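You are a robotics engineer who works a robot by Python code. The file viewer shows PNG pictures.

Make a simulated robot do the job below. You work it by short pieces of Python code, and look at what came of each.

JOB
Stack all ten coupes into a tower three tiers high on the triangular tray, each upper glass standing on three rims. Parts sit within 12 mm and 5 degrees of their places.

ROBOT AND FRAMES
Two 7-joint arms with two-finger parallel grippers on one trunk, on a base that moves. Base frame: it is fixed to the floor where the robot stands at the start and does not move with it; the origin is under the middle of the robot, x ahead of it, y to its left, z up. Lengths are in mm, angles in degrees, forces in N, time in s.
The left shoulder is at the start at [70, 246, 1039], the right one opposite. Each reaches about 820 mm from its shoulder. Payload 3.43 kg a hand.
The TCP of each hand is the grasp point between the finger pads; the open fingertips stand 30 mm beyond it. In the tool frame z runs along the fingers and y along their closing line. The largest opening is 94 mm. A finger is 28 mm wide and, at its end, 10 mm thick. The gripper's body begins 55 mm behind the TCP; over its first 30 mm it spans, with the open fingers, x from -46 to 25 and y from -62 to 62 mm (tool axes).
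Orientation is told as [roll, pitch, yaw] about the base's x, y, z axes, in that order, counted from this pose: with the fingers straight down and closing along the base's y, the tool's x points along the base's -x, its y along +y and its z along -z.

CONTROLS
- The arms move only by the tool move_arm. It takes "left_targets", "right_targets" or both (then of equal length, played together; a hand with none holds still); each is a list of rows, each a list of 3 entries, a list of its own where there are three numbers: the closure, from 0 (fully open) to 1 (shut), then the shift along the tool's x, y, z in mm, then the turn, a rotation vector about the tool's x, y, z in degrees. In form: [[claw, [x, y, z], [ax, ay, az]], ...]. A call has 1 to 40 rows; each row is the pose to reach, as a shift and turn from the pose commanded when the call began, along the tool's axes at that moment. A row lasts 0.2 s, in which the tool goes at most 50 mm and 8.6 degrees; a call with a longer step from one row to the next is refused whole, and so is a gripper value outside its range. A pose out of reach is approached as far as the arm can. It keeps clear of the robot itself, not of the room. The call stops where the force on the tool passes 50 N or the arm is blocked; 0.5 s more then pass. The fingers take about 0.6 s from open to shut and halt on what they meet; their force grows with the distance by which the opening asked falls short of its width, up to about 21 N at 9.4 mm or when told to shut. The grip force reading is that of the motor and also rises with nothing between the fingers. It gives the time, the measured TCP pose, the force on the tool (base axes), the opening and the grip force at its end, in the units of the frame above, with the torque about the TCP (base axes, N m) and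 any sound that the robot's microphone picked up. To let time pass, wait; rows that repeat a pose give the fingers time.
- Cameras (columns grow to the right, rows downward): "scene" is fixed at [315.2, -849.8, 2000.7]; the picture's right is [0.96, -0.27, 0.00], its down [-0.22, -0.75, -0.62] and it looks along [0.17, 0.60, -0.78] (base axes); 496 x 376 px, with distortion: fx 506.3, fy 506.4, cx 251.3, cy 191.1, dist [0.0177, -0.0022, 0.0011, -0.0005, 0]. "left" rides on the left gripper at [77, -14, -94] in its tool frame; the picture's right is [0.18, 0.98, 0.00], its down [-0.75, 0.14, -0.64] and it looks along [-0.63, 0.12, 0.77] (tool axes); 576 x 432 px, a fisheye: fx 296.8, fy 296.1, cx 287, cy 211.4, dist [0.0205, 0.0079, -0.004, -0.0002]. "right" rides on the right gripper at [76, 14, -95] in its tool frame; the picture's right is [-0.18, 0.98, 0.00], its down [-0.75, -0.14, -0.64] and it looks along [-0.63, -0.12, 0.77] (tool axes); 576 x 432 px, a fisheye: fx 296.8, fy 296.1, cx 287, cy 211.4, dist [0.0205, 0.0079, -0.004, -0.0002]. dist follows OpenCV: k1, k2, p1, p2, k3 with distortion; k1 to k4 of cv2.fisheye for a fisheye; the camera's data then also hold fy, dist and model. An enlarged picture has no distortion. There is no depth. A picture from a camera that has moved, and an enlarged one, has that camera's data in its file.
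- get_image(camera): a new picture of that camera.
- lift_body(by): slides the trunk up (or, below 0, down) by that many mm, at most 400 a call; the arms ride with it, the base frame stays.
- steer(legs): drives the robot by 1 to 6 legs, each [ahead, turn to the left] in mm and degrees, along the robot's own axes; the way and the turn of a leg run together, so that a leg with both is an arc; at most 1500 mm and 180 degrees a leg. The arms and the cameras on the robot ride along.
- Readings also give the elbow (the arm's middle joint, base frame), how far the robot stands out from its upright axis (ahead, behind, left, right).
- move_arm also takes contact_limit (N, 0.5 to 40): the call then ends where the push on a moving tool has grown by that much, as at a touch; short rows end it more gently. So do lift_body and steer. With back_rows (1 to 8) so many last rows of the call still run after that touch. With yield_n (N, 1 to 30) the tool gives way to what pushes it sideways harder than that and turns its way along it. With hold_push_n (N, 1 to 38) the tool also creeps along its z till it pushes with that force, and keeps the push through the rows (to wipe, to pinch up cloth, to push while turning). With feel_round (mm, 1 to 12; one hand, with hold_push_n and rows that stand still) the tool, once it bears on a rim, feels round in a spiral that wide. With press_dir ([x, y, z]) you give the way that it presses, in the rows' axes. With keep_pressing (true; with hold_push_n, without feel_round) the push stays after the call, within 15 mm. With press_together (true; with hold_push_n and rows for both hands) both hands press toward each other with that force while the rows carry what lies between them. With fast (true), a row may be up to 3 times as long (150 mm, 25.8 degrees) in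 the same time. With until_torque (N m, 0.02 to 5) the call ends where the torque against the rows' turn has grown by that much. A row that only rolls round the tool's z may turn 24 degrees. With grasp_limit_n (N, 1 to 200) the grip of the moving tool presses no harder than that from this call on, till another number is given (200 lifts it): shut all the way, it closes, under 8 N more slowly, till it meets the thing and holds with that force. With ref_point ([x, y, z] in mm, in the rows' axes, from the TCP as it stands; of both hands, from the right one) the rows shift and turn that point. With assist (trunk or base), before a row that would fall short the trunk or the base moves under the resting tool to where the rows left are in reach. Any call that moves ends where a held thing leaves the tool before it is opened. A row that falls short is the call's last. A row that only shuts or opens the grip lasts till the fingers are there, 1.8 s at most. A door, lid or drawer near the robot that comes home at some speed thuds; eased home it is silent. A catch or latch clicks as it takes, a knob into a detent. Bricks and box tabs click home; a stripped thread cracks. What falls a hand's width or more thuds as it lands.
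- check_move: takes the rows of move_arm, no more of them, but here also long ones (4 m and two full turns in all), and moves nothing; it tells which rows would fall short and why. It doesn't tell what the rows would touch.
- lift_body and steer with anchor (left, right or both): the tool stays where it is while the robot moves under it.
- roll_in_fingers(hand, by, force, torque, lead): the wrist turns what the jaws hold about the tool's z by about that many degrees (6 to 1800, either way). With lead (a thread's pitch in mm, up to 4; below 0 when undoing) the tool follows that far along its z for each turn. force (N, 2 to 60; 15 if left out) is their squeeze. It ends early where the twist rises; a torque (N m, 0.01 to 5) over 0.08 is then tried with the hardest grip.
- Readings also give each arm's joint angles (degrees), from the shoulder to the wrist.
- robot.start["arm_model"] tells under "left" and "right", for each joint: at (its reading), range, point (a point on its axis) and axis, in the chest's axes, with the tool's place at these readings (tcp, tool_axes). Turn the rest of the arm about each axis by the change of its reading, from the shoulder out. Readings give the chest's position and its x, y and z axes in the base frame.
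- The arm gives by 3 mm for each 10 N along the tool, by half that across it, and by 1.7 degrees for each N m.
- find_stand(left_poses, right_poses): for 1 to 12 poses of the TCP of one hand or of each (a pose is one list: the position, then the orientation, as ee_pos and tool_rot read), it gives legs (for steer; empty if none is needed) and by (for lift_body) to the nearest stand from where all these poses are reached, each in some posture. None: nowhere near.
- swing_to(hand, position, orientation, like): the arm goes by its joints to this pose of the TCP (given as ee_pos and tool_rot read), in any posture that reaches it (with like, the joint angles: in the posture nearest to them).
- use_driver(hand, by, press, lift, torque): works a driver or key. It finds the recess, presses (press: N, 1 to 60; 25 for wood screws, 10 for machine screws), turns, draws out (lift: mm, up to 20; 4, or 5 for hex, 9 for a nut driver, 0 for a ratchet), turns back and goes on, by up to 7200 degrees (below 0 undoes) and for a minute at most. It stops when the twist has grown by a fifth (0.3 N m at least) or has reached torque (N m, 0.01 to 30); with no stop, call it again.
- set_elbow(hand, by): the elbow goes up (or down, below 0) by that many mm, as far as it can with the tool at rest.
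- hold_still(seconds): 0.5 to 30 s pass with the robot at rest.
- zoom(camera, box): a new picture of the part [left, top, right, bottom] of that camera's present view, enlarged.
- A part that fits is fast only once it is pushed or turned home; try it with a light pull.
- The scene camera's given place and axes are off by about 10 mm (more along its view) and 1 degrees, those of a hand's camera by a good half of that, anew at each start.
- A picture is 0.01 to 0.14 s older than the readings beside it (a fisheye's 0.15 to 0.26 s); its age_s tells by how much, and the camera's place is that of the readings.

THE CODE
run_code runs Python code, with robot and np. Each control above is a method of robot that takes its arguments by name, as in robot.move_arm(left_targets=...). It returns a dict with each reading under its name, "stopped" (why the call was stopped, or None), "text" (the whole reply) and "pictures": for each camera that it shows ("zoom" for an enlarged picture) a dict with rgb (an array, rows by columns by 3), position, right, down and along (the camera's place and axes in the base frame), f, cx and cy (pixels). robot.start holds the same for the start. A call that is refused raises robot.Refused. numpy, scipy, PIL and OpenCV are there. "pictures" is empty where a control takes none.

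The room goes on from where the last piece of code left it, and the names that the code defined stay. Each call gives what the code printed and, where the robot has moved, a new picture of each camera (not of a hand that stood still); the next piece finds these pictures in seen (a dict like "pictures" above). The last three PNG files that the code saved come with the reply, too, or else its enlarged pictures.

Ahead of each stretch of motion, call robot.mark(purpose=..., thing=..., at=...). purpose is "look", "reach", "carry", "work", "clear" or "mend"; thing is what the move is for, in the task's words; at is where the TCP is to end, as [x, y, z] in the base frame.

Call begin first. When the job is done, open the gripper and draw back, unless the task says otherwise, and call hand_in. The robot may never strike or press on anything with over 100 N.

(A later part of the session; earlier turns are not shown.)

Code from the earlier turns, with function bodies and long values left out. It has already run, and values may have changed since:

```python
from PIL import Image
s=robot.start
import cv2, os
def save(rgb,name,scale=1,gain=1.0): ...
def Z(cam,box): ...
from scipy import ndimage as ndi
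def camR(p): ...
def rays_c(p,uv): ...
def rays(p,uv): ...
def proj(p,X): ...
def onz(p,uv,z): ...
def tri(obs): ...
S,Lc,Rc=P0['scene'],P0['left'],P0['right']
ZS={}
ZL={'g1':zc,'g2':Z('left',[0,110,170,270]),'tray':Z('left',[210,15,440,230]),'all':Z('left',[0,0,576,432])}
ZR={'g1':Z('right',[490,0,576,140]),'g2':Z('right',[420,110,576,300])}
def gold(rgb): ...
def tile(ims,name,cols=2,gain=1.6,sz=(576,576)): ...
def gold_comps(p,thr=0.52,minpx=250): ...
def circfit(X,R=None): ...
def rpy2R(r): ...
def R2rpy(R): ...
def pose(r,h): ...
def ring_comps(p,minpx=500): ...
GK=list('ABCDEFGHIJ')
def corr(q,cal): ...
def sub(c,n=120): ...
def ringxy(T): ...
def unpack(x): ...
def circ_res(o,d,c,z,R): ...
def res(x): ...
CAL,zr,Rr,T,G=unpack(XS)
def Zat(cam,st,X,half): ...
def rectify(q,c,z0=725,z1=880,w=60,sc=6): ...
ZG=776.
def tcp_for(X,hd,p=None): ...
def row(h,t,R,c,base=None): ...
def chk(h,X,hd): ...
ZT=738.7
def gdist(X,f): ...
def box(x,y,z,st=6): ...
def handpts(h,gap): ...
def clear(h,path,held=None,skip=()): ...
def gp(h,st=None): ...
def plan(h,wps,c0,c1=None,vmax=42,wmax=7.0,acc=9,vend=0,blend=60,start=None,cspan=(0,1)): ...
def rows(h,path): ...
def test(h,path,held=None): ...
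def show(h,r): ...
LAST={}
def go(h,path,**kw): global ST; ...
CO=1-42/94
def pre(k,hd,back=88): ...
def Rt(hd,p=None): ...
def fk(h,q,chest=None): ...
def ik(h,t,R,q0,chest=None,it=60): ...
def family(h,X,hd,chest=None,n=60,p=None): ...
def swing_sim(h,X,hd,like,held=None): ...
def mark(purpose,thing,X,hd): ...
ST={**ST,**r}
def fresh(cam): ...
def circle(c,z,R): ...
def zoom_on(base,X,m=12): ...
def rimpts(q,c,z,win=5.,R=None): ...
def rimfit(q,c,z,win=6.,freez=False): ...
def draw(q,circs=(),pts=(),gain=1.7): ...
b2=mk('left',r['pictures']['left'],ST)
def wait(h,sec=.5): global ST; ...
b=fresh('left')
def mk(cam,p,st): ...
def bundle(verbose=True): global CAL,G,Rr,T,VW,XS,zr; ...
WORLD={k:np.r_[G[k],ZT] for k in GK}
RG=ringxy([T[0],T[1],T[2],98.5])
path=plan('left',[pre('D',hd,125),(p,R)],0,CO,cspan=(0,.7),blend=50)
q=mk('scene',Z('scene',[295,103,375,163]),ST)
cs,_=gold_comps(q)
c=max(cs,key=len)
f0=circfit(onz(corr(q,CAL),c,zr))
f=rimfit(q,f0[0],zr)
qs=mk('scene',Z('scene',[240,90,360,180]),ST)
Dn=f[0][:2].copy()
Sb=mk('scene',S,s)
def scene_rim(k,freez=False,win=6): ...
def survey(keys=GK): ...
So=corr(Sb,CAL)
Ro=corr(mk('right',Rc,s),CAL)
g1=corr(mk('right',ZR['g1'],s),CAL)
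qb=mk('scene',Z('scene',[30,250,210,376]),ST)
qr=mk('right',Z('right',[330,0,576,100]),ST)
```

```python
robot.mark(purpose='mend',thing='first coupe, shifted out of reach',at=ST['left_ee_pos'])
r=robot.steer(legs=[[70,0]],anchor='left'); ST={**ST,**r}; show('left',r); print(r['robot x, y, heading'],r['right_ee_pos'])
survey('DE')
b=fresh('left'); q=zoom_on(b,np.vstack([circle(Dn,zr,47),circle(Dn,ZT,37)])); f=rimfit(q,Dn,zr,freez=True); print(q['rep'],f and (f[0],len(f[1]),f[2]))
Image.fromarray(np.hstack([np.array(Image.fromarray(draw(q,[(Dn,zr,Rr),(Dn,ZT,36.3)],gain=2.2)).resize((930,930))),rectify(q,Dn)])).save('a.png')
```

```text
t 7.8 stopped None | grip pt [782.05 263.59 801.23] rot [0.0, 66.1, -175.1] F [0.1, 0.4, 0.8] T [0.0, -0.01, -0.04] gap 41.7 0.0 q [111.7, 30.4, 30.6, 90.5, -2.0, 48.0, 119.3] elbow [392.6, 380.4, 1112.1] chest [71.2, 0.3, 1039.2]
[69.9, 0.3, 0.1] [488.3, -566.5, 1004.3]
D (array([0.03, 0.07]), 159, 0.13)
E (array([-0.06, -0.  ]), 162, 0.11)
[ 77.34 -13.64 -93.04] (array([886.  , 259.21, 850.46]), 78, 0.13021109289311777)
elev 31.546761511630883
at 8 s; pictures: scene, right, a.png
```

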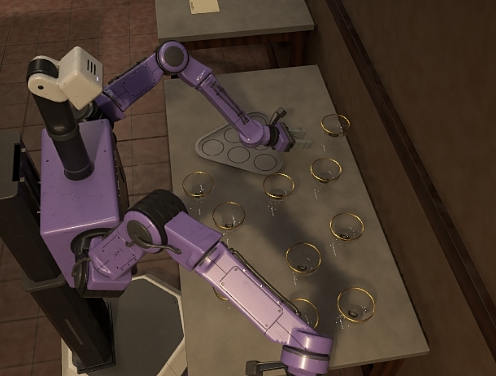

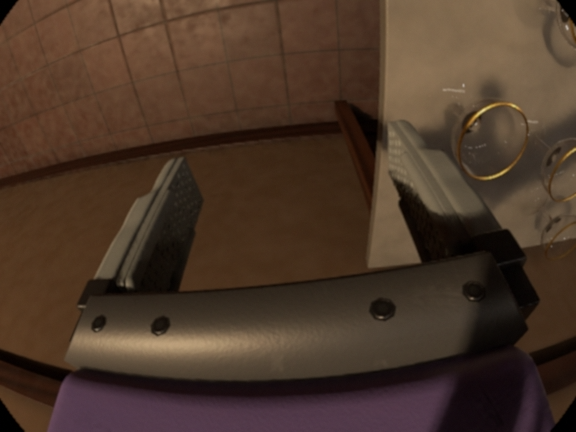

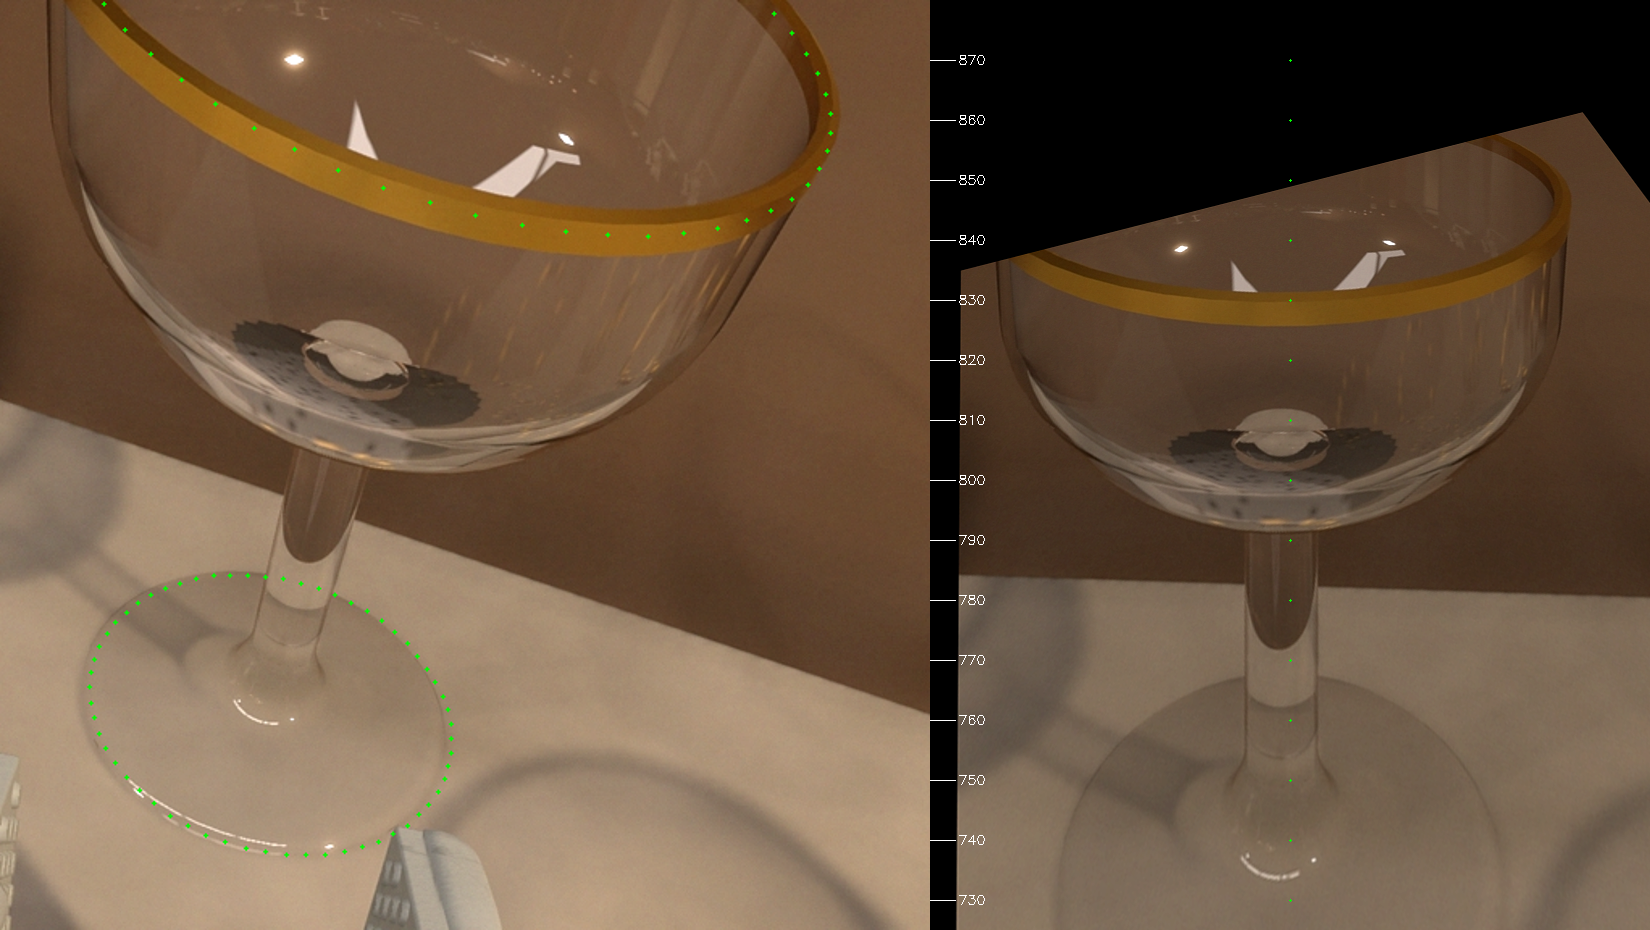

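```python
def ortho(q,z,x=(420,740),y=(170,500),sc=2.2):
    o=corr(q,CAL); a,bb=np.meshgrid(np.arange(*x,1/sc),np.arange(y[1],y[0],-1/sc)); uv=proj(o,np.c_[a.ravel(),bb.ravel(),z+0*a.ravel()]).astype(np.float32)
    return cv2.remap(q['rgb'],uv[:,0].reshape(a.shape),uv[:,1].reshape(a.shape),cv2.INTER_LINEAR)
qa,qb_=mk('scene',ZS['tray'],s),mk('left',ZL['tray'],s)
def edge(im): g=np.log(im.astype(float).mean(2)+5); return np.clip(ndi.gaussian_gradient_magnitude(g,1.5),0,.04)
print([(z,round(float(np.corrcoef(edge(ortho(qa,z)).ravel(),edge(ortho(qb_,z)).ravel())[0,1]),2)) for z in range(738,770,2)])
Image.fromarray(np.hstack([np.dstack([edge(ortho(qa,z)),edge(ortho(qb_,z)),edge(ortho(qb_,z))])*6000 for z in(752,757)]).astype(np.uint8)).save('a.png')
WORLD['D']=np.r_[887.6,258.5,ZT]
def back(xy,hd,d,z): a=np.radians(hd); return np.r_[np.array(xy[:2])-d*np.array([np.cos(a),np.sin(a)]),z],Rt(hd)
hd=3; path=plan('left',[back(WORLD['D'],hd,65,ZG+6),back(WORLD['D'],hd,0,ZG)],CO,vmax=16,wmax=3,acc=4,blend=25)
if test('left',path):
    mark('reach','first coupe',[*WORLD['D'][:2],ZG],hd); go('left',path); survey('D')
    qs=mk('scene',Z('scene',[275,95,365,163]),ST); save(qs['rgb'],'b.png',2,1.8)
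```

```text
[(738, 0.32), (740, 0.4), (742, 0.46), (744, 0.42), (746, 0.36), (748, 0.33), (750, 0.25), (752, 0.17), (754, 0.11), (756, 0.07), (758, 0.05), (760, 0.02), (762, 0.0), (764, -0.0), (766, -0.0), (768, 0.01)]
12 rows {'fing_z': (18.0, 'table', 11), 'fing': (9.4, 'D', 11), 'body_z': (23.3, 'table', 11), 'body': (9.8, 'D', 11), 'wrist_z': (43.9, 'table', 11), 'wrist': (33.9, 'D', 11)}
every row is in reach
t 10.7 stopped None | grip pt [889.26 259.47 775.08] rot [-0.4, 65.9, -177.0] F [0.4, 0.7, 0.2] T [0.0, 0.0, 0.01] gap 41.7 0.1 q [93.7, 17.1, 36.4, 50.5, 11.1, 24.6, 119.1] elbow [421.6, 315.3, 1034.2] chest [71.1, 0.4, 1039.2]
   ["left joints allow a turn about the tool's z of: [360.0, -140.0]"]
D (array([ 1.31, -1.06]), 166, 0.12)
at 11 s; pictures: scene, left, a.png, b.png
```

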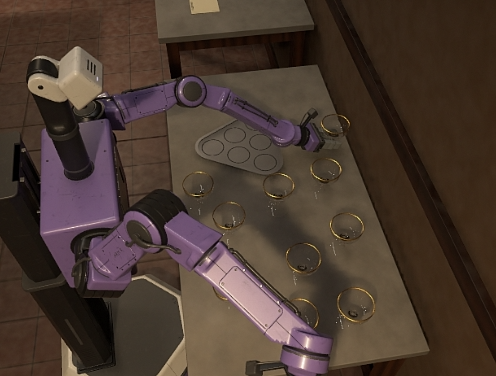

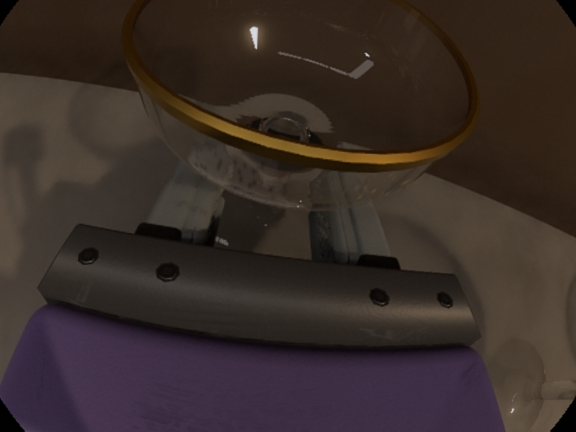

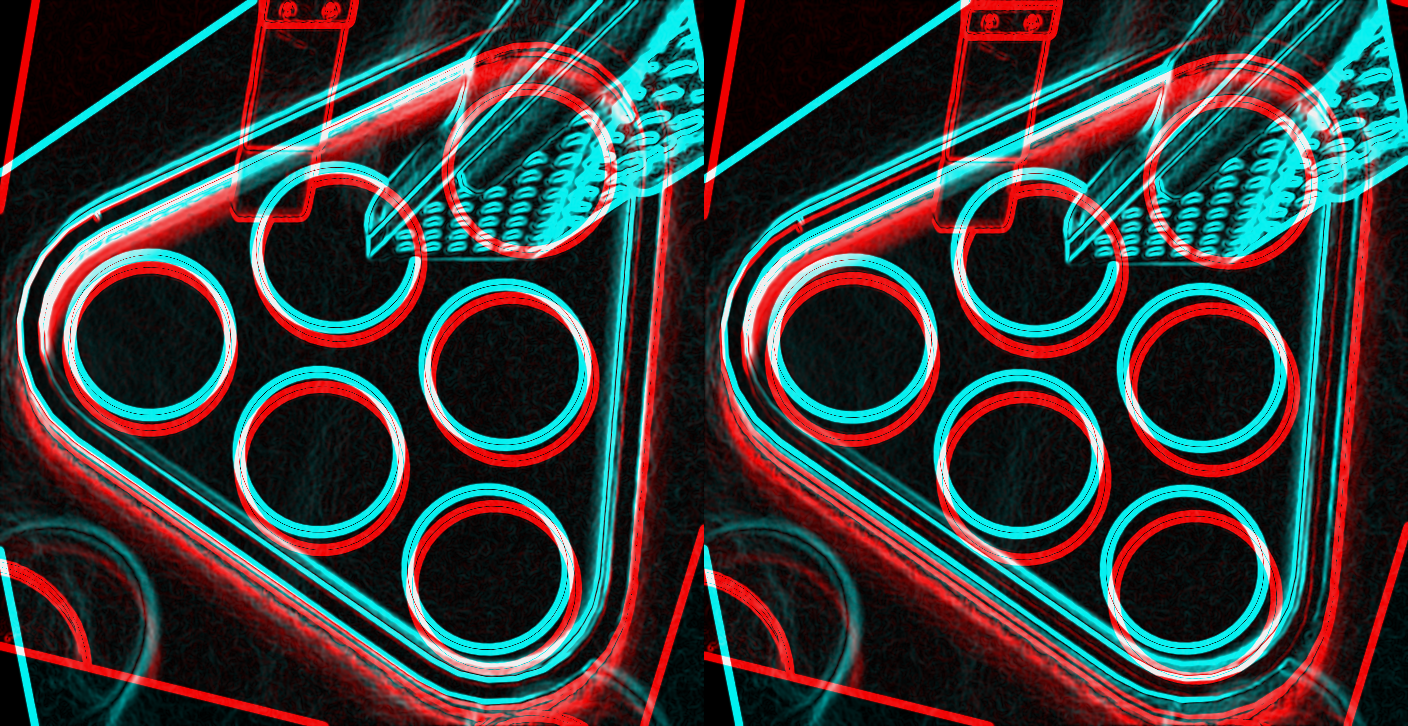

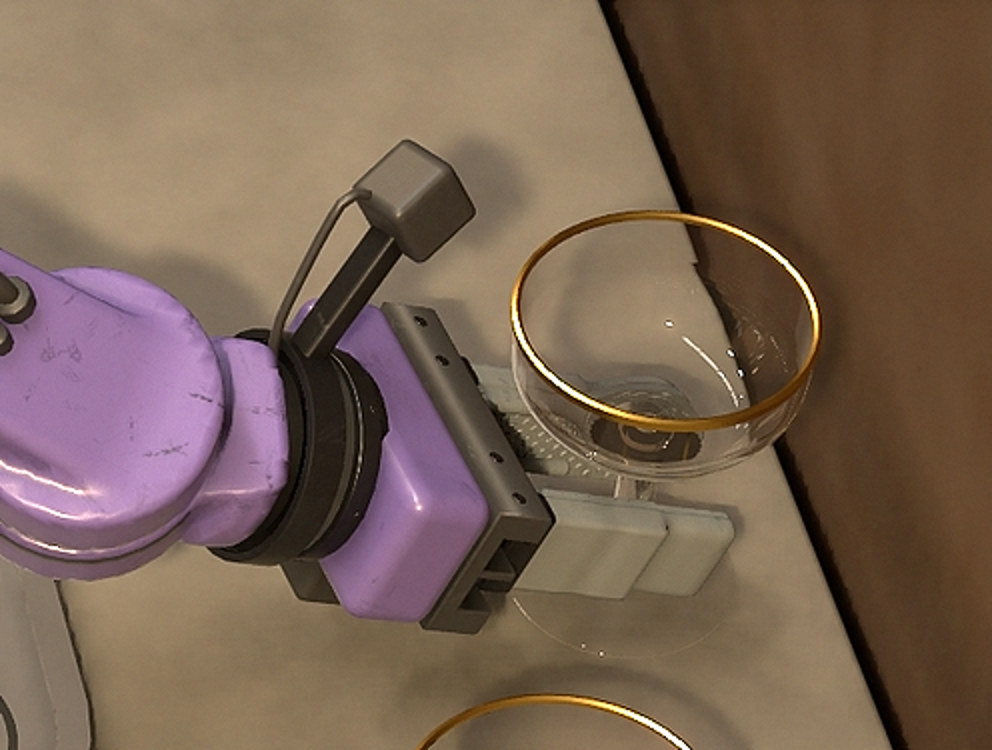

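```python
def inhand(h,name=None):
    b=fresh(h); g,R=gp(h); z=g[2]+zr-ZG; f=rimfit(b,g[:2],z,5,freez=True)
    if f is None: print('no rim'); return b,None
    hx=R[:,2]*[1,1,0]; hx/=np.linalg.norm(hx); d=f[0]-g; rel=np.array([d@hx,d@np.cross([0,0,1],hx),d[2]])
    print('rim',f[0],'rel (fwd,left,up)',rel,len(f[1]),round(f[2],2),'rep',b['rep'])
    if name: save(draw(b,[(f[0],f[0][2],Rr)],f[1],2),name,1.6)
    return b,f[0]
inhand('left')
def grip(h,c=1.0,**kw):
    global ST
    r=robot.move_arm(**{h+'_targets':[[c,[0,0,0],[0,0,0]]]},**kw); ST={**ST,**r}; show(h,r)
grip('left',1.0,grasp_limit_n=16)
inhand('left','a.png'); survey('D')
```

```text
rim [890.19 258.74 849.58] rel (fwd,left,up) [ 0.88 -0.78 74.5 ] 100 0.18 rep [ 77.13 -14.04 -94.41]
t 12.2 stopped None | grip pt [889.35 258.82 774.86] rot [-0.3, 65.8, -177.1] F [-0.3, 0.4, 1.1] T [-0.01, -0.03, -0.01] gap 12.3 15.7 q [93.7, 17.0, 36.3, 50.2, 11.6, 24.4, 118.9] elbow [423.0, 314.0, 1035.0] chest [71.3, 0.4, 1039.2]
   ['left_mean force: [0.06, 0.07, 0.06]', 'right_mean force: [0.09, -0.05, -0.02]', "left joints allow a turn about the tool's z of: [360.0, -140.0]"]
rim [890.31 258.83 848.93] rel (fwd,left,up) [ 0.96 -0.05 74.07] 104 0.19 rep [ 76.6  -15.31 -94.89]
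D (array([2.3, 0.2]), 167, 0.14)
at 12 s; pictures: scene, left, a.png
```

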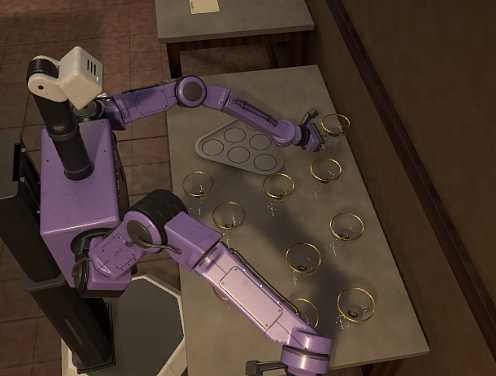

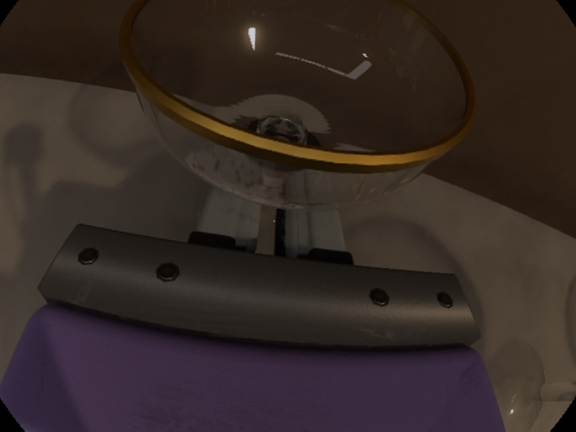

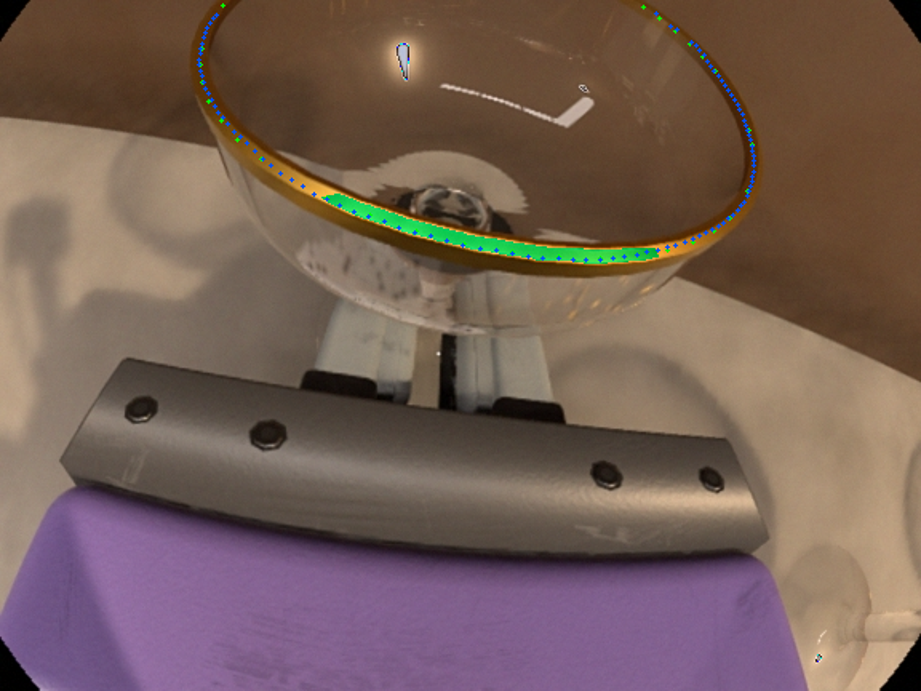

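```python
def draw(q,circs=(),pts=(),gain=1.7):
    im=np.clip(q['rgb']*float(gain),0,255).astype(np.uint8).copy(); o=corr(q,CAL)
    for c,z,R in circs:
        for u in proj(o,circle(c,z,R))[::3]:
            if np.abs(u).max()<5000: cv2.circle(im,(int(round(u[0])),int(round(u[1]))),1,(0,255,0),-1)
    for u in pts: cv2.circle(im,(int(round(u[0])),int(round(u[1]))),1,(0,80,255),-1)
    return im
DT=T[4]-ZT; hd=18; tgt=RG[4]; g,R=gp('left'); zp=g[2]+DT
path=plan('left',[(g+[-3,0,50],R),back(tgt,hd,1,zp+50),back(tgt,hd,1,zp+6)],1.0,vmax=36,wmax=6,acc=6,blend=35)
if test('left',path,'D'):
    mark('carry','first coupe',[*tgt,zp],hd); go('left',path); print(tgt,zp)
    b,f=inhand('left','a.png'); WORLD['D']=f-[0,0,zr-ZT]; q,ff=scene_rim('D'); print(ff[0])
    qs=mk('scene',Z('scene',[205,70,305,146]),ST); save(draw(qs,[(f,f[2]-zr+ZT+1,36.5)]),'b.png',2)
```

```text
18 rows {'fing_z': (20.4, 'table', 0), 'fing': (116.2, 'E', 2), 'body_z': (26.0, 'table', 0), 'body': (68.5, 'E', 0), 'wrist_z': (46.8, 'table', 0), 'wrist': (80.5, 'E', 1), 'held_z': (2.5, 'table', 0), 'held': (114.4, 'E', 1)}
every row is in reach
t 16.1 stopped None | grip pt [664.27 434.4  783.68] rot [0.4, 65.9, -161.8] F [0.7, -0.4, -2.0] T [-0.02, 0.0, 0.0] gap 12.1 15.5 q [127.1, 58.5, 12.8, 110.2, -18.2, 56.5, 117.6] elbow [281.8, 489.9, 1111.5] chest [70.6, 1.0, 1038.7]
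   ["left joints allow a turn about the tool's z of: [200.0, -80.0]"]
[664.67 434.86] 778.5622958367977
rim [664.88 434.85 857.89] rel (fwd,left,up) [ 0.72  0.24 74.2 ] 98 0.21 rep [ 78.15 -14.91 -93.57]
[664.1  433.03 857.89]
at 16 s; pictures: scene, left, a.png, b.png
```

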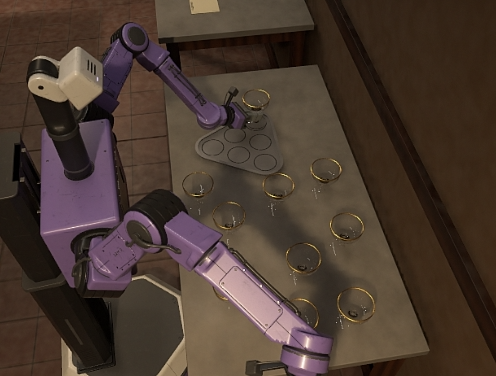

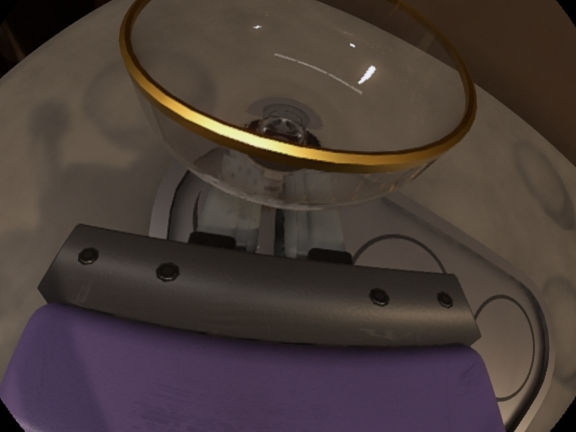

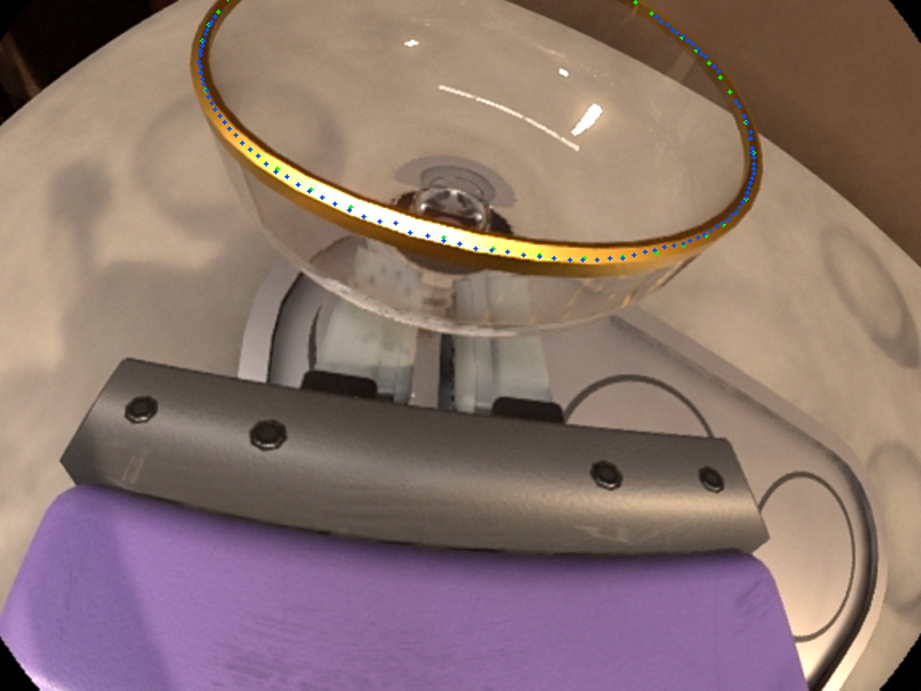

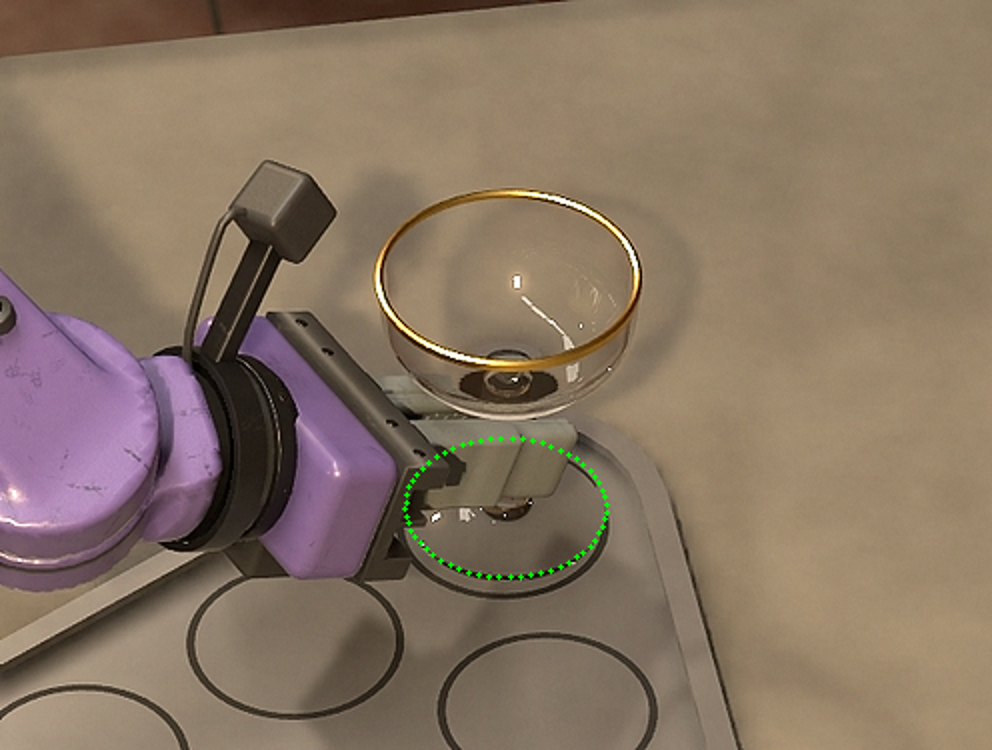

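```python
def lower(h,dz,dxy=(0,0),lim=3.0,steps=None):
    t,R=pose(ST,h); zs=np.cumsum(steps) if steps is not None else np.arange(1,dz+.01,1.)
    path=[(t+np.r_[np.array(dxy)*min(1,(i+1)/2),-z],R,1.0) for i,z in enumerate(zs)]
    return go(h,path,contact_limit=lim)
r=lower('left',8,(0.2,0.5)); inhand('left')
```

```text
t 18.2 stopped stopped in row 8 (left hand): the force on the tool changed by as much as was asked; the commanded pose now lies on the row's line, as far along as the tool got | grip pt [663.76 434.73 779.18] rot [0.1, 65.9, -162.0] F [0.7, 0.1, 0.4] T [0.06, 0.04, 0.01] gap 12.1 15.6 q [125.9, 58.5, 13.2, 109.8, -19.1, 56.7, 118.1] elbow [286.0, 488.0, 1106.9] chest [70.2, 0.7, 1038.7]
   ["left joints allow a turn about the tool's z of: [200.0, -70.0]", "stopped in row 8 (left hand): the force on the tool changed by as much as was asked; the commanded pose now lies on the row's line, as far along as the tool got"]
rim [664.55 435.03 853.31] rel (fwd,left,up) [ 0.85  0.05 74.13] 97 0.18 rep [ 77.88 -14.92 -94.58]
at 18 s; pictures: scene, left
```

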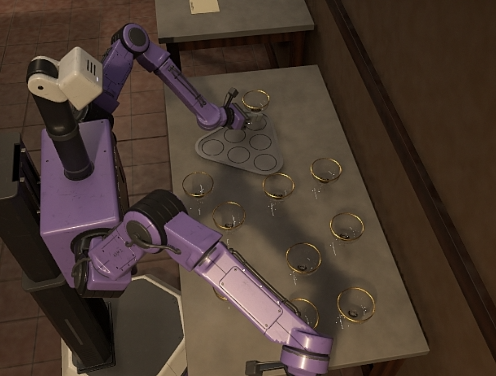

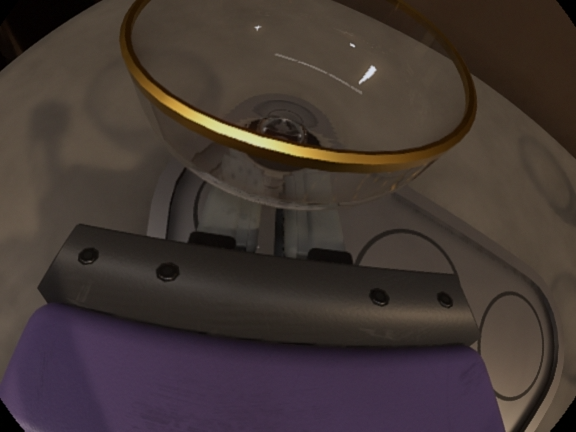

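```python
DT=4.0; WORLD['D']=np.r_[664.5,435,ZT+DT]
def heading(h): R=gp(h)[1]; return np.degrees(np.arctan2(R[1,2],R[0,2]))
def openrows(h): t,R=pose(ST,h); return [(t,R,.80),(t,R,CO)]
g,R=gp('left'); hd=18
path=openrows('left')+plan('left',[back(g,hd,55,g[2]+6),back(g,hd,85,g[2]+22)],CO,vmax=20,wmax=4,acc=5,blend=20)
if test('left',path):
    mark('clear','first coupe',back(g,hd,85,g[2]+22)[0],hd); go('left',path); survey('D')
    mark('reach','second coupe',[*G['A'],ZG],-62)
    r=robot.steer(legs=[[-90,0]]); ST={**ST,**r}; show('left',r); print(r['robot x, y, heading'])
    hd=-62; g,R=gp('left')
    path=plan('left',[(np.array([440,285,805]),Rt(-22)),back(G['A'],hd,100,ZG+12)],CO,vmax=32,wmax=7,acc=7,blend=200)
    test('left',path+plan('left',[back(G['A'],hd,0,ZG)],CO,start=back(G['A'],hd,100,ZG+12)))
```

```text
11 rows {'fing_z': (21.1, 'table', 1), 'fing': (3.5, 'D', 0), 'body_z': (26.6, 'table', 0), 'body': (10.5, 'D', 0), 'wrist_z': (47.3, 'table', 1), 'wrist': (34.5, 'D', 1)}
every row is in reach
t 21.1 stopped None | grip pt [583.38 408.09 801.67] rot [0.7, 66.3, -161.1] F [0.2, 0.0, 0.9] T [-0.02, 0.04, 0.01] gap 42.4 0.0 q [147.1, 66.6, -5.4, 129.2, -25.5, 67.9, 109.3] elbow [226.9, 512.2, 1115.7] chest [70.3, 0.8, 1038.7]
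   ["left joints allow a turn about the tool's z of: [190.0, -80.0]"]
D (array([-0.97, -1.62]), 152, 0.18)
t 22.8 stopped None | grip pt [494.38 408.69 801.47] rot [0.7, 66.3, -161.1] F [-0.9, -0.3, 0.2] T [-0.03, 0.0, 0.04] gap 42.4 0.1 q [147.0, 66.6, -5.4, 129.2, -25.5, 68.0, 109.3] elbow [136.3, 513.4, 1118.1] chest [-18.4, -0.4, 1038.8]
[-18.6, 2.6, 0.1]
28 rows {'fing_z': (18.0, 'table', 27), 'fing': (9.4, 'A', 27), 'body_z': (23.3, 'table', 27), 'body': (9.8, 'A', 27), 'wrist_z': (43.9, 'table', 27), 'wrist': (33.9, 'A', 27)}
every row is in reach
at 23 s; pictures: scene, right, left, 117_zoom.png
```

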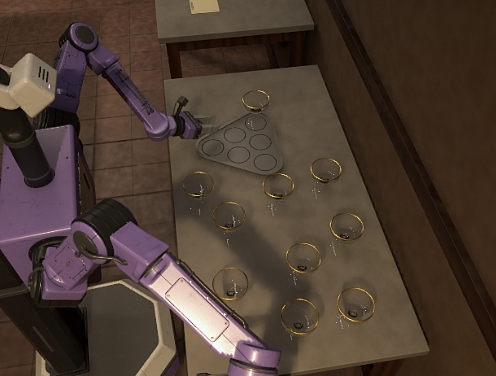

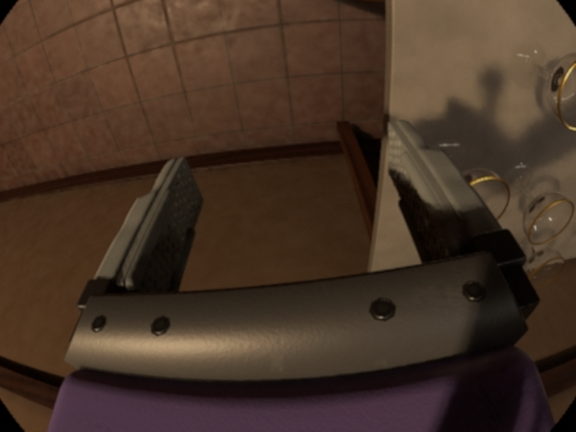

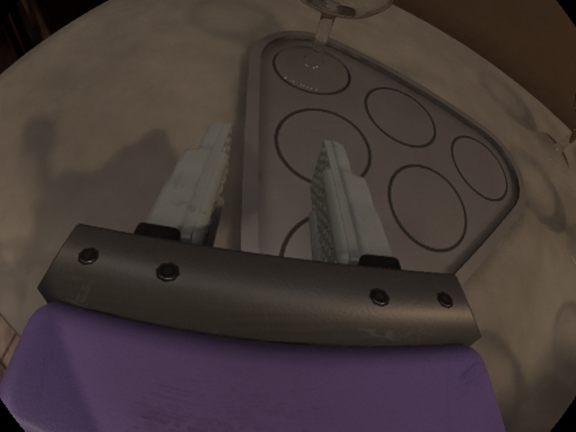

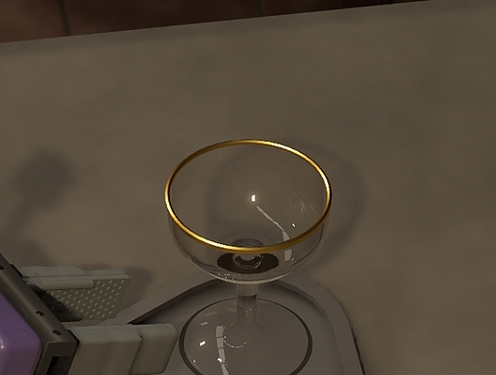

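```python
def simq(h,path,q=None,every=3,chest=None):
    q=np.array(ST[h+'_joint angles'] if q is None else q,float); mx=0
    with np.printoptions(precision=0):
        for i,(t,R,c) in enumerate(path):
            q1,e=ik(h,t,R,q,chest); d=np.abs(q1-q).max(); q=q1; mx=max(mx,d)
            if every and (i%every==0 or i==len(path)-1): print(i,q,round(e,1),round(d),fk(h,q,chest)[2][3])
    return q
full=path+plan('left',[back(G['A'],hd,0,ZG)],CO,start=back(G['A'],hd,100,ZG+12))
simq('left',full)
for hd2 in(-45,-35):
    p2=plan('left',[(np.array([420,285,805]),Rt(-15)),back(G['A'],hd2,80,ZG+10),back(G['A'],hd2,0,ZG)],CO,vmax=32,wmax=7,acc=7,blend=[200,30]); test('left',p2); simq('left',p2)
```

```text
0 [147.  67.  -6. 129. -26.  67. 109.] 0.0 1 [ 137.  513. 1117.]
3 [154.  67. -13. 133. -32.  61. 113.] 0.0 3 [ 125.  515. 1123.]
6 [162.  66. -24. 136. -46.  49. 121.] 0.0 5 [ 111.  515. 1133.]
9 [168.  66. -32. 137. -65.  36. 135.] 0.0 7 [  97.  517. 1133.]
12 [170.  67. -34. 137. -95.  27. 158.] 0.1 12 [  92.  520. 1129.]
15 [ 156.   60.  -24.  135. -118.   35.  172.] 0.1 7 [ 130.  502. 1152.]
18 [ 149.   53.  -20.  134. -122.   42.  172.] 0.1 1 [ 160.  484. 1166.]
21 [ 146.   54.  -14.  134. -120.   39.  172.] 0.0 4 [ 167.  486. 1157.]
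24 [ 129.   58.    8.  132. -104.   28.  165.] 0.0 7 [ 191.  490. 1115.]
27 [122.  56.  17. 130. -95.  26. 159.] 0.1 1 [ 211.  481. 1105.]
21 rows {'fing_z': (18.0, 'table', 20), 'fing': (9.4, 'A', 20), 'body_z': (23.3, 'table', 20), 'body': (9.8, 'A', 20), 'wrist_z': (43.9, 'table', 20), 'wrist': (33.9, 'A', 20)}
left hand would fall short: row 11, 12, 13, 14, 15, 16 (row 11: joint 4 at its end (1 is at the shoulder); short by 19.0 mm and 4.0 degrees; another posture of the arm reaches the last pose; with assist the robot looks for a place from which the rows are in reach)
0 [147.  67.  -6. 129. -26.  67. 109.] 0.0 1 [ 137.  513. 1117.]
3 [153.  66. -14. 134. -32.  63. 112.] 0.0 3 [ 126.  514. 1124.]
6 [160.  64. -23. 140. -45.  56. 118.] 0.0 4 [ 117.  512. 1136.]
9 [161.  64. -28. 144. -57.  49. 122.] 0.0 4 [ 113.  513. 1138.]
12 [159.  67. -27. 144. -68.  41. 124.] 17.0 3 [ 112.  518. 1123.]
15 [142.  78.  -8. 144. -60.  26. 113.] 4.4 15 [ 108.  530. 1065.]
18 [113.  66.  24. 139. -52.  35. 110.] 0.0 4 [ 181.  505. 1066.]
20 [112.  62.  26. 138. -51.  37. 111.] 0.1 1 [ 196.  497. 1068.]
20 rows {'fing_z': (18.0, 'table', 19), 'fing': (9.4, 'A', 19), 'body_z': (23.3, 'table', 19), 'body': (9.8, 'A', 19), 'wrist_z': (43.9, 'table', 19), 'wrist': (33.9, 'A', 19)}
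left hand would fall short: row 10, 11, 12, 13, 14, 15, 16, 17 (row 10: joint 4 at its end (1 is at the shoulder); short by 25.0 mm and 4.0 degrees; another posture of the arm reaches the last pose; with assist the robot looks for a place from which the rows are in reach)
0 [147.  67.  -6. 129. -26.  67. 109.] 0.0 1 [ 137.  513. 1117.]
3 [154.  66. -14. 134. -33.  63. 112.] 0.0 4 [ 126.  514. 1124.]
6 [159.  65. -23. 141. -45.  57. 117.] 0.0 4 [ 117.  512. 1136.]
9 [159.  65. -26. 144. -55.  52. 118.] 15.4 3 [ 116.  514. 1132.]
12 [152.  70. -22. 144. -60.  49. 110.] 57.3 4 [ 117.  522. 1102.]
15 [113.  70.  20. 144. -51.  50.  98.] 23.1 13 [ 164.  514. 1056.]
18 [108.  59.  29. 141. -46.  55. 101.] 0.0 2 [ 214.  486. 1064.]
19 [108.  58.  29. 141. -46.  55. 102.] 0.1 1 [ 218.  484. 1064.]
at 23 s; pictures: scene
```

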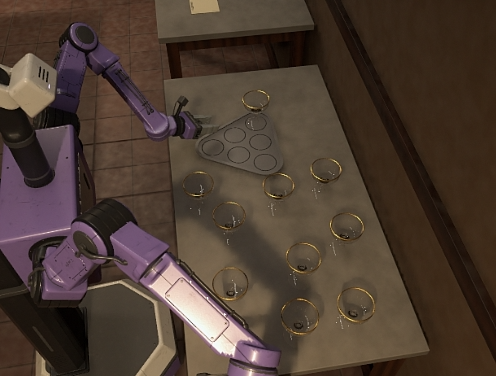

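```python
hd=-57; pg=back(G['A'],hd,88,ZG+10)
path=plan('left',[(np.array([470,255,800]),Rt(-20)),pg],CO,vmax=32,wmax=6,acc=7,blend=300)
full=path+plan('left',[back(G['A'],hd,0,ZG)],CO,start=pg); simq('left',full)
def look(h,k):
    b=fresh(h); f=rimfit(b,WORLD[k][:2],WORLD[k][2]+zr-ZT,5,freez=True); q,fs=scene_rim(k)
    print('hand',f and (f[0]-WORLD[k]-[0,0,zr-ZT],len(f[1]),round(f[2],2)),'scene',fs and (fs[0][:2]-WORLD[k][:2],len(fs[1])),'rep',b['rep'])
    return f,fs
if test('left',full):
    mark('reach','second coupe',[*G['A'],ZG],hd); go('left',path); print(pg[0]); look('left','A')
```

```text
0 [147.  67.  -5. 129. -26.  67. 109.] 0.0 1 [ 138.  513. 1117.]
3 [148.  67.  -7. 132. -30.  63. 110.] 0.0 2 [ 134.  514. 1117.]
6 [151.  68. -10. 135. -38.  53. 113.] 0.0 4 [ 128.  516. 1115.]
9 [154.  70. -15. 136. -48.  41. 119.] 0.0 4 [ 118.  520. 1111.]
12 [161.  73. -22. 137. -64.  28. 130.] 0.0 6 [ 102.  526. 1101.]
15 [168.  75. -31. 138. -96.  19. 156.] 0.0 12 [  89.  529. 1093.]
18 [ 162.   71.  -27.  138. -117.   22.  172.] 0.0 4 [ 101.  524. 1107.]
21 [ 157.   70.  -22.  138. -118.   23.  172.] 0.1 2 [ 110.  522. 1108.]
24 [104.  81.  38. 135. -87.   5. 147.] 0.0 33 [ 118.  529. 1031.]
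27 [105.  71.  37. 132. -68.  13. 131.] 0.0 1 [ 165.  514. 1044.]
28 rows {'fing_z': (18.0, 'table', 27), 'fing': (9.4, 'A', 27), 'body_z': (23.3, 'table', 27), 'body': (9.8, 'A', 27), 'wrist_z': (43.9, 'table', 27), 'wrist': (33.9, 'A', 27)}
every row is in reach
t 27.3 stopped None | grip pt [353.98 186.8  785.36] rot [-0.2, 65.8, 122.9] F [0.4, -0.5, 0.0] T [0.01, -0.03, 0.02] gap 42.4 0.0 q [147.5, 55.7, -17.9, 138.3, -108.3, 38.9, 160.3] elbow [157.3, 494.3, 1155.4] chest [-17.7, 0.8, 1038.9]
   ["left joints allow a turn about the tool's z of: [350.0, -20.0]"]
[355.11 186.6  786.  ]
hand None scene (array([0.  , 0.18]), 168) rep [ 75.95 -14.91 -94.91]
at 27 s; pictures: scene, left, 127_zoom.png
```

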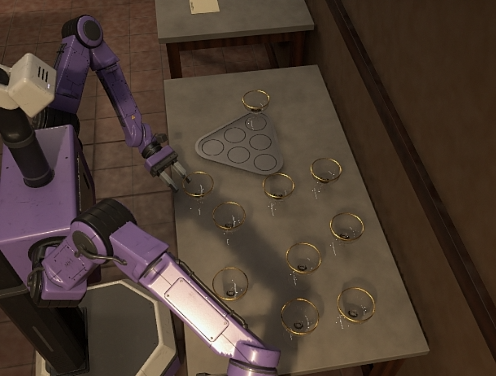

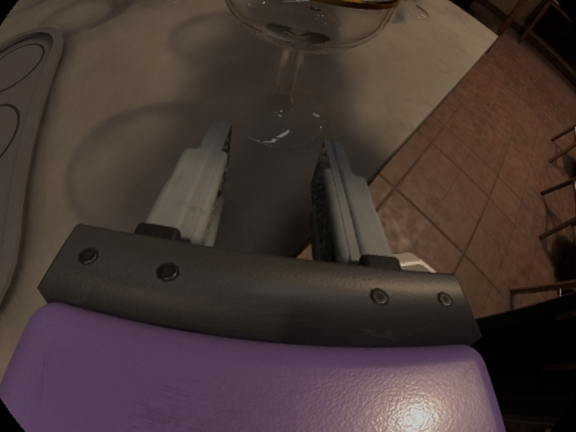

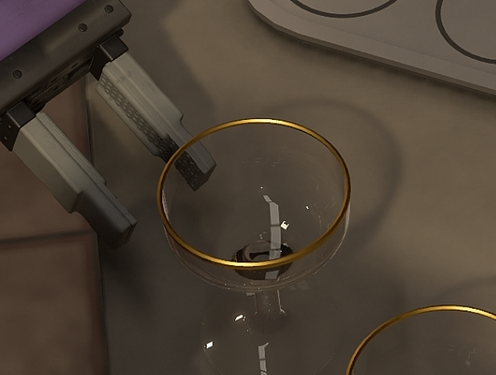

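```python
REL={}
def take(h,k,hd):
    path=plan(h,[back(WORLD[k],hd,0,ZG)],CO,vmax=18,wmax=3,acc=5)
    if not test(h,path): return False
    r=go(h,path); b,f=inhand(h)
    if r['stopped'] or f is None or np.linalg.norm(f[:2]-gp(h)[0][:2])>4: print('NOT GRIPPING'); return False
    grip(h,1.0,grasp_limit_n=16); b,f=inhand(h); g,R=gp(h); a=np.radians(hd)
    REL[h]=((f-g)[:2]@[np.cos(a),np.sin(a)],f[2]-g[2]); return 10<ST[h+'_finger_gap']<14
if take('left','A',hd):
    g,R=gp('left'); tgt=RG[3]; hd=8; fw,up=REL['left']; zp=zr+DT-up
    path=plan('left',[(g+[3,2,45],R),(np.array([520,235,zp+45]),Rt(-18)),back(tgt,hd,fw+15,zp+35)[:1]+(Rt(hd),),back(tgt,hd,fw,zp+4)],1.0,vmax=34,wmax=6,acc=6,blend=[30,150,30])
    test('left',path,'A')
```

```text
9 rows {'fing_z': (18.0, 'table', 8), 'fing': (9.4, 'A', 8), 'body_z': (23.3, 'table', 8), 'body': (9.8, 'A', 8), 'wrist_z': (43.9, 'table', 8), 'wrist': (33.9, 'A', 8)}
every row is in reach
t 29.5 stopped None | grip pt [402.07 113.44 778.47] rot [0.6, 66.3, 123.6] F [0.1, 0.4, -0.1] T [0.0, -0.02, 0.01] gap 42.4 0.0 q [123.4, 52.5, 14.3, 132.4, -81.4, 32.7, 146.1] elbow [219.7, 471.1, 1113.9] chest [-18.8, -0.1, 1039.3]
   ["left joints allow a turn about the tool's z of: [320.0, -200.0]"]
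rim [402.37 111.53 850.26] rel (fwd,left,up) [ 1.77 -0.79 71.78] 110 0.16 rep [ 75.4  -15.26 -94.11]
t 30.9 stopped None | grip pt [402.33 113.43 778.15] rot [0.6, 66.2, 123.4] F [0.0, 0.1, -0.2] T [0.0, -0.04, 0.0] gap 12.0 17.0 q [123.3, 52.5, 14.4, 132.3, -81.4, 32.8, 146.0] elbow [221.1, 470.1, 1116.4] chest [-18.9, 0.0, 1039.3]
   ['left_mean force: [0.01, -0.12, 0.02]', 'right_mean force: [0.04, 0.04, 0.0]', "left joints allow a turn about the tool's z of: [320.0, -200.0]"]
rim [402.86 112.62 850.58] rel (fwd,left,up) [ 0.97  0.01 72.42] 110 0.16 rep [ 75.42 -14.41 -94.07]
23 rows {'fing_z': (24.0, 'table', 0), 'fing': (40.2, 'D', 19), 'body_z': (28.9, 'table', 0), 'body': (38.3, 'D', 22), 'wrist_z': (49.5, 'table', 0), 'wrist': (83.7, 'D', 22), 'held_z': (6.1, 'table', 0), 'held': (6.3, 'D', 22)}
every row is in reach
at 31 s; pictures: scene, left
```

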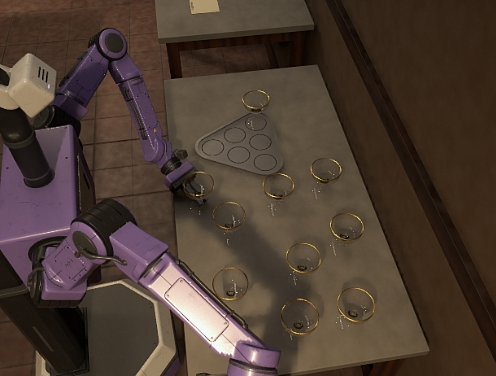

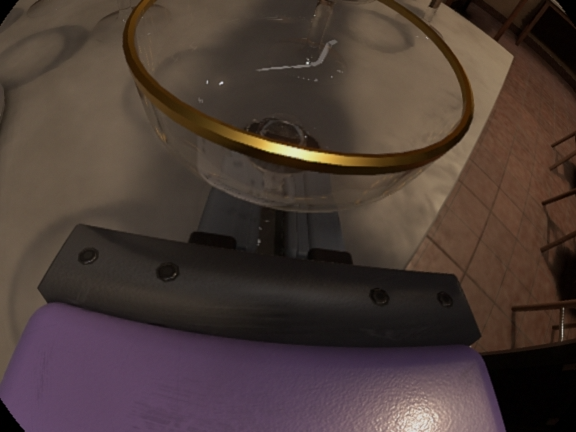

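```python
def hover(tgt,hd,fw,zp,side=0,short=10,up=8):
    a=np.radians(hd); p,R=back(tgt,hd,fw+short,zp+up); return p+side*np.array([-np.sin(a),np.cos(a),0]),R
path=plan('left',[(g+[3,2,45],R),(np.array([520,235,zp+45]),Rt(-18)),hover(tgt,hd,fw,zp,-8,35,35),hover(tgt,hd,fw,zp,-3)],1.0,vmax=34,wmax=6,acc=6,blend=[30,150,30])
def neigh(h,b,keys):
    for k in keys:
        f=rimfit(b,WORLD[k][:2],WORLD[k][2]+zr-ZT,5,freez=False); print(' nb',k,f and (f[0][:2]-WORLD[k][:2],len(f[1]),round(f[2],2)))
def hovered(h,k):
    b,f=inhand(h); WORLD[k]=f-[0,0,zr-ZT]; q,ff=scene_rim(k); print('scene',ff and (ff[0],len(ff[1]))); return b,f
if test('left',path,'A'):
    mark('carry','second coupe',[*tgt,zp],hd); go('left',path); print(tgt,zp,hover(tgt,hd,fw,zp,-3)[0]); b,f=hovered('left','A'); survey('D')
```

```text
23 rows {'fing_z': (23.9, 'table', 0), 'fing': (48.5, 'D', 20), 'body_z': (28.8, 'table', 0), 'body': (48.2, 'D', 22), 'wrist_z': (49.4, 'table', 0), 'wrist': (93.6, 'D', 22), 'held_z': (6.0, 'table', 0), 'held': (13.0, 'D', 22)}
every row is in reach
t 35.9 stopped None | grip pt [645.6  332.55 788.57] rot [-0.4, 66.3, -172.6] F [0.1, 0.4, -0.8] T [0.02, 0.05, -0.01] gap 11.9 16.3 q [120.5, 31.2, 14.0, 100.2, -12.7, 51.4, 135.5] elbow [281.2, 390.4, 1142.7] chest [-18.5, 0.0, 1039.7]
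   ["left joints allow a turn about the tool's z of: [130.0, -130.0]"]
[656.37 336.71] 780.7384899554909 [645.93 332.21 788.74]
rim [646.57 332.27 861.  ] rel (fwd,left,up) [ 0.93 -0.41 72.42] 104 0.16 rep [ 76.08 -12.62 -94.05]
scene (array([646.49, 329.34, 861.  ]), 138)
D (array([-0.97, -1.59]), 141, 0.16)
at 36 s; pictures: scene, left, 139_zoom.png, 140_zoom.png
```

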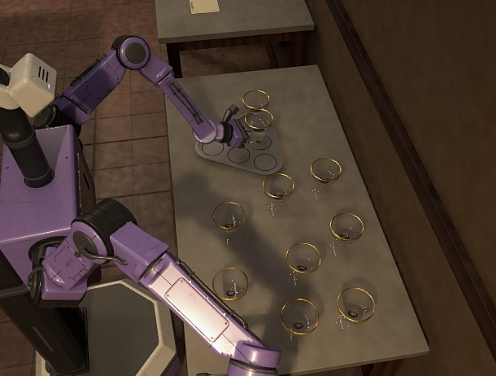

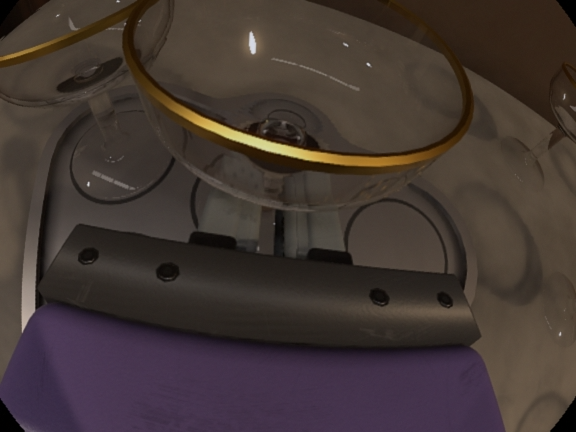

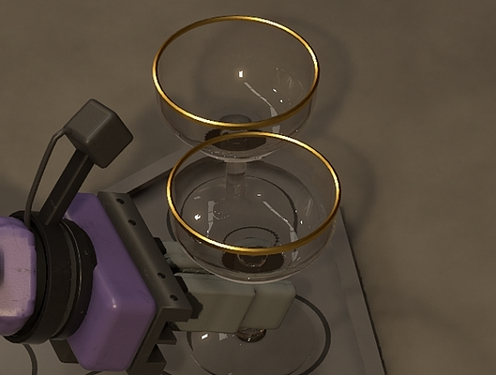

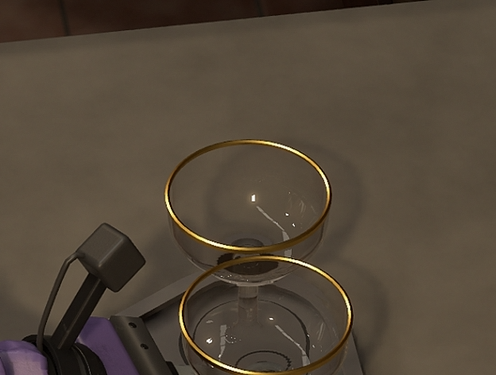

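```python
def setdown(h,dxy,dz,lim=3.0):
    t,R=pose(ST,h); dxy=np.array(dxy,float); z1=dz-2.8
    pts=[np.r_[dxy*u,-z1*w] for u,w in((.25,.15),(.6,.42),(.88,.72),(1,1))]+[np.r_[dxy,-z1-i] for i in np.arange(1,8)]
    return go(h,[(t+p,R,1.0) for p in pts],contact_limit=lim)
r=setdown('left',(9.5,4.8),7.5); b,f=inhand('left'); WORLD['A']=np.r_[tgt,ZT+DT]; WORLD['D']=np.r_[RG[4],ZT+DT]; survey('AD')
```

```text
t 38.3 stopped stopped in row 10 (left hand): the force on the tool changed by as much as was asked; the commanded pose now lies on the row's line, as far along as the tool got | grip pt [656.61 336.35 780.5 ] rot [-0.3, 66.4, -172.5] F [0.0, -0.2, 1.0] T [-0.04, -0.04, 0.03] gap 11.9 17.1 q [118.2, 31.4, 14.9, 97.0, -13.3, 50.0, 136.3] elbow [285.5, 391.2, 1134.5] chest [-18.9, 0.0, 1039.7]
   ["left joints allow a turn about the tool's z of: [140.0, -130.0]", "stopped in row 10 (left hand): the force on the tool changed by as much as was asked; the commanded pose now lies on the row's line, as far along as the tool got"]
rim [657.36 336.2  853.  ] rel (fwd,left,up) [ 0.73 -0.24 72.51] 108 0.16 rep [ 77.34 -15.67 -95.92]
A (array([-0.76, -0.6 ]), 138, 0.26)
D (array([-1.14, -1.46]), 146, 0.18)
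at 38 s; pictures: scene, left, 144_zoom.png, 145_zoom.png
```

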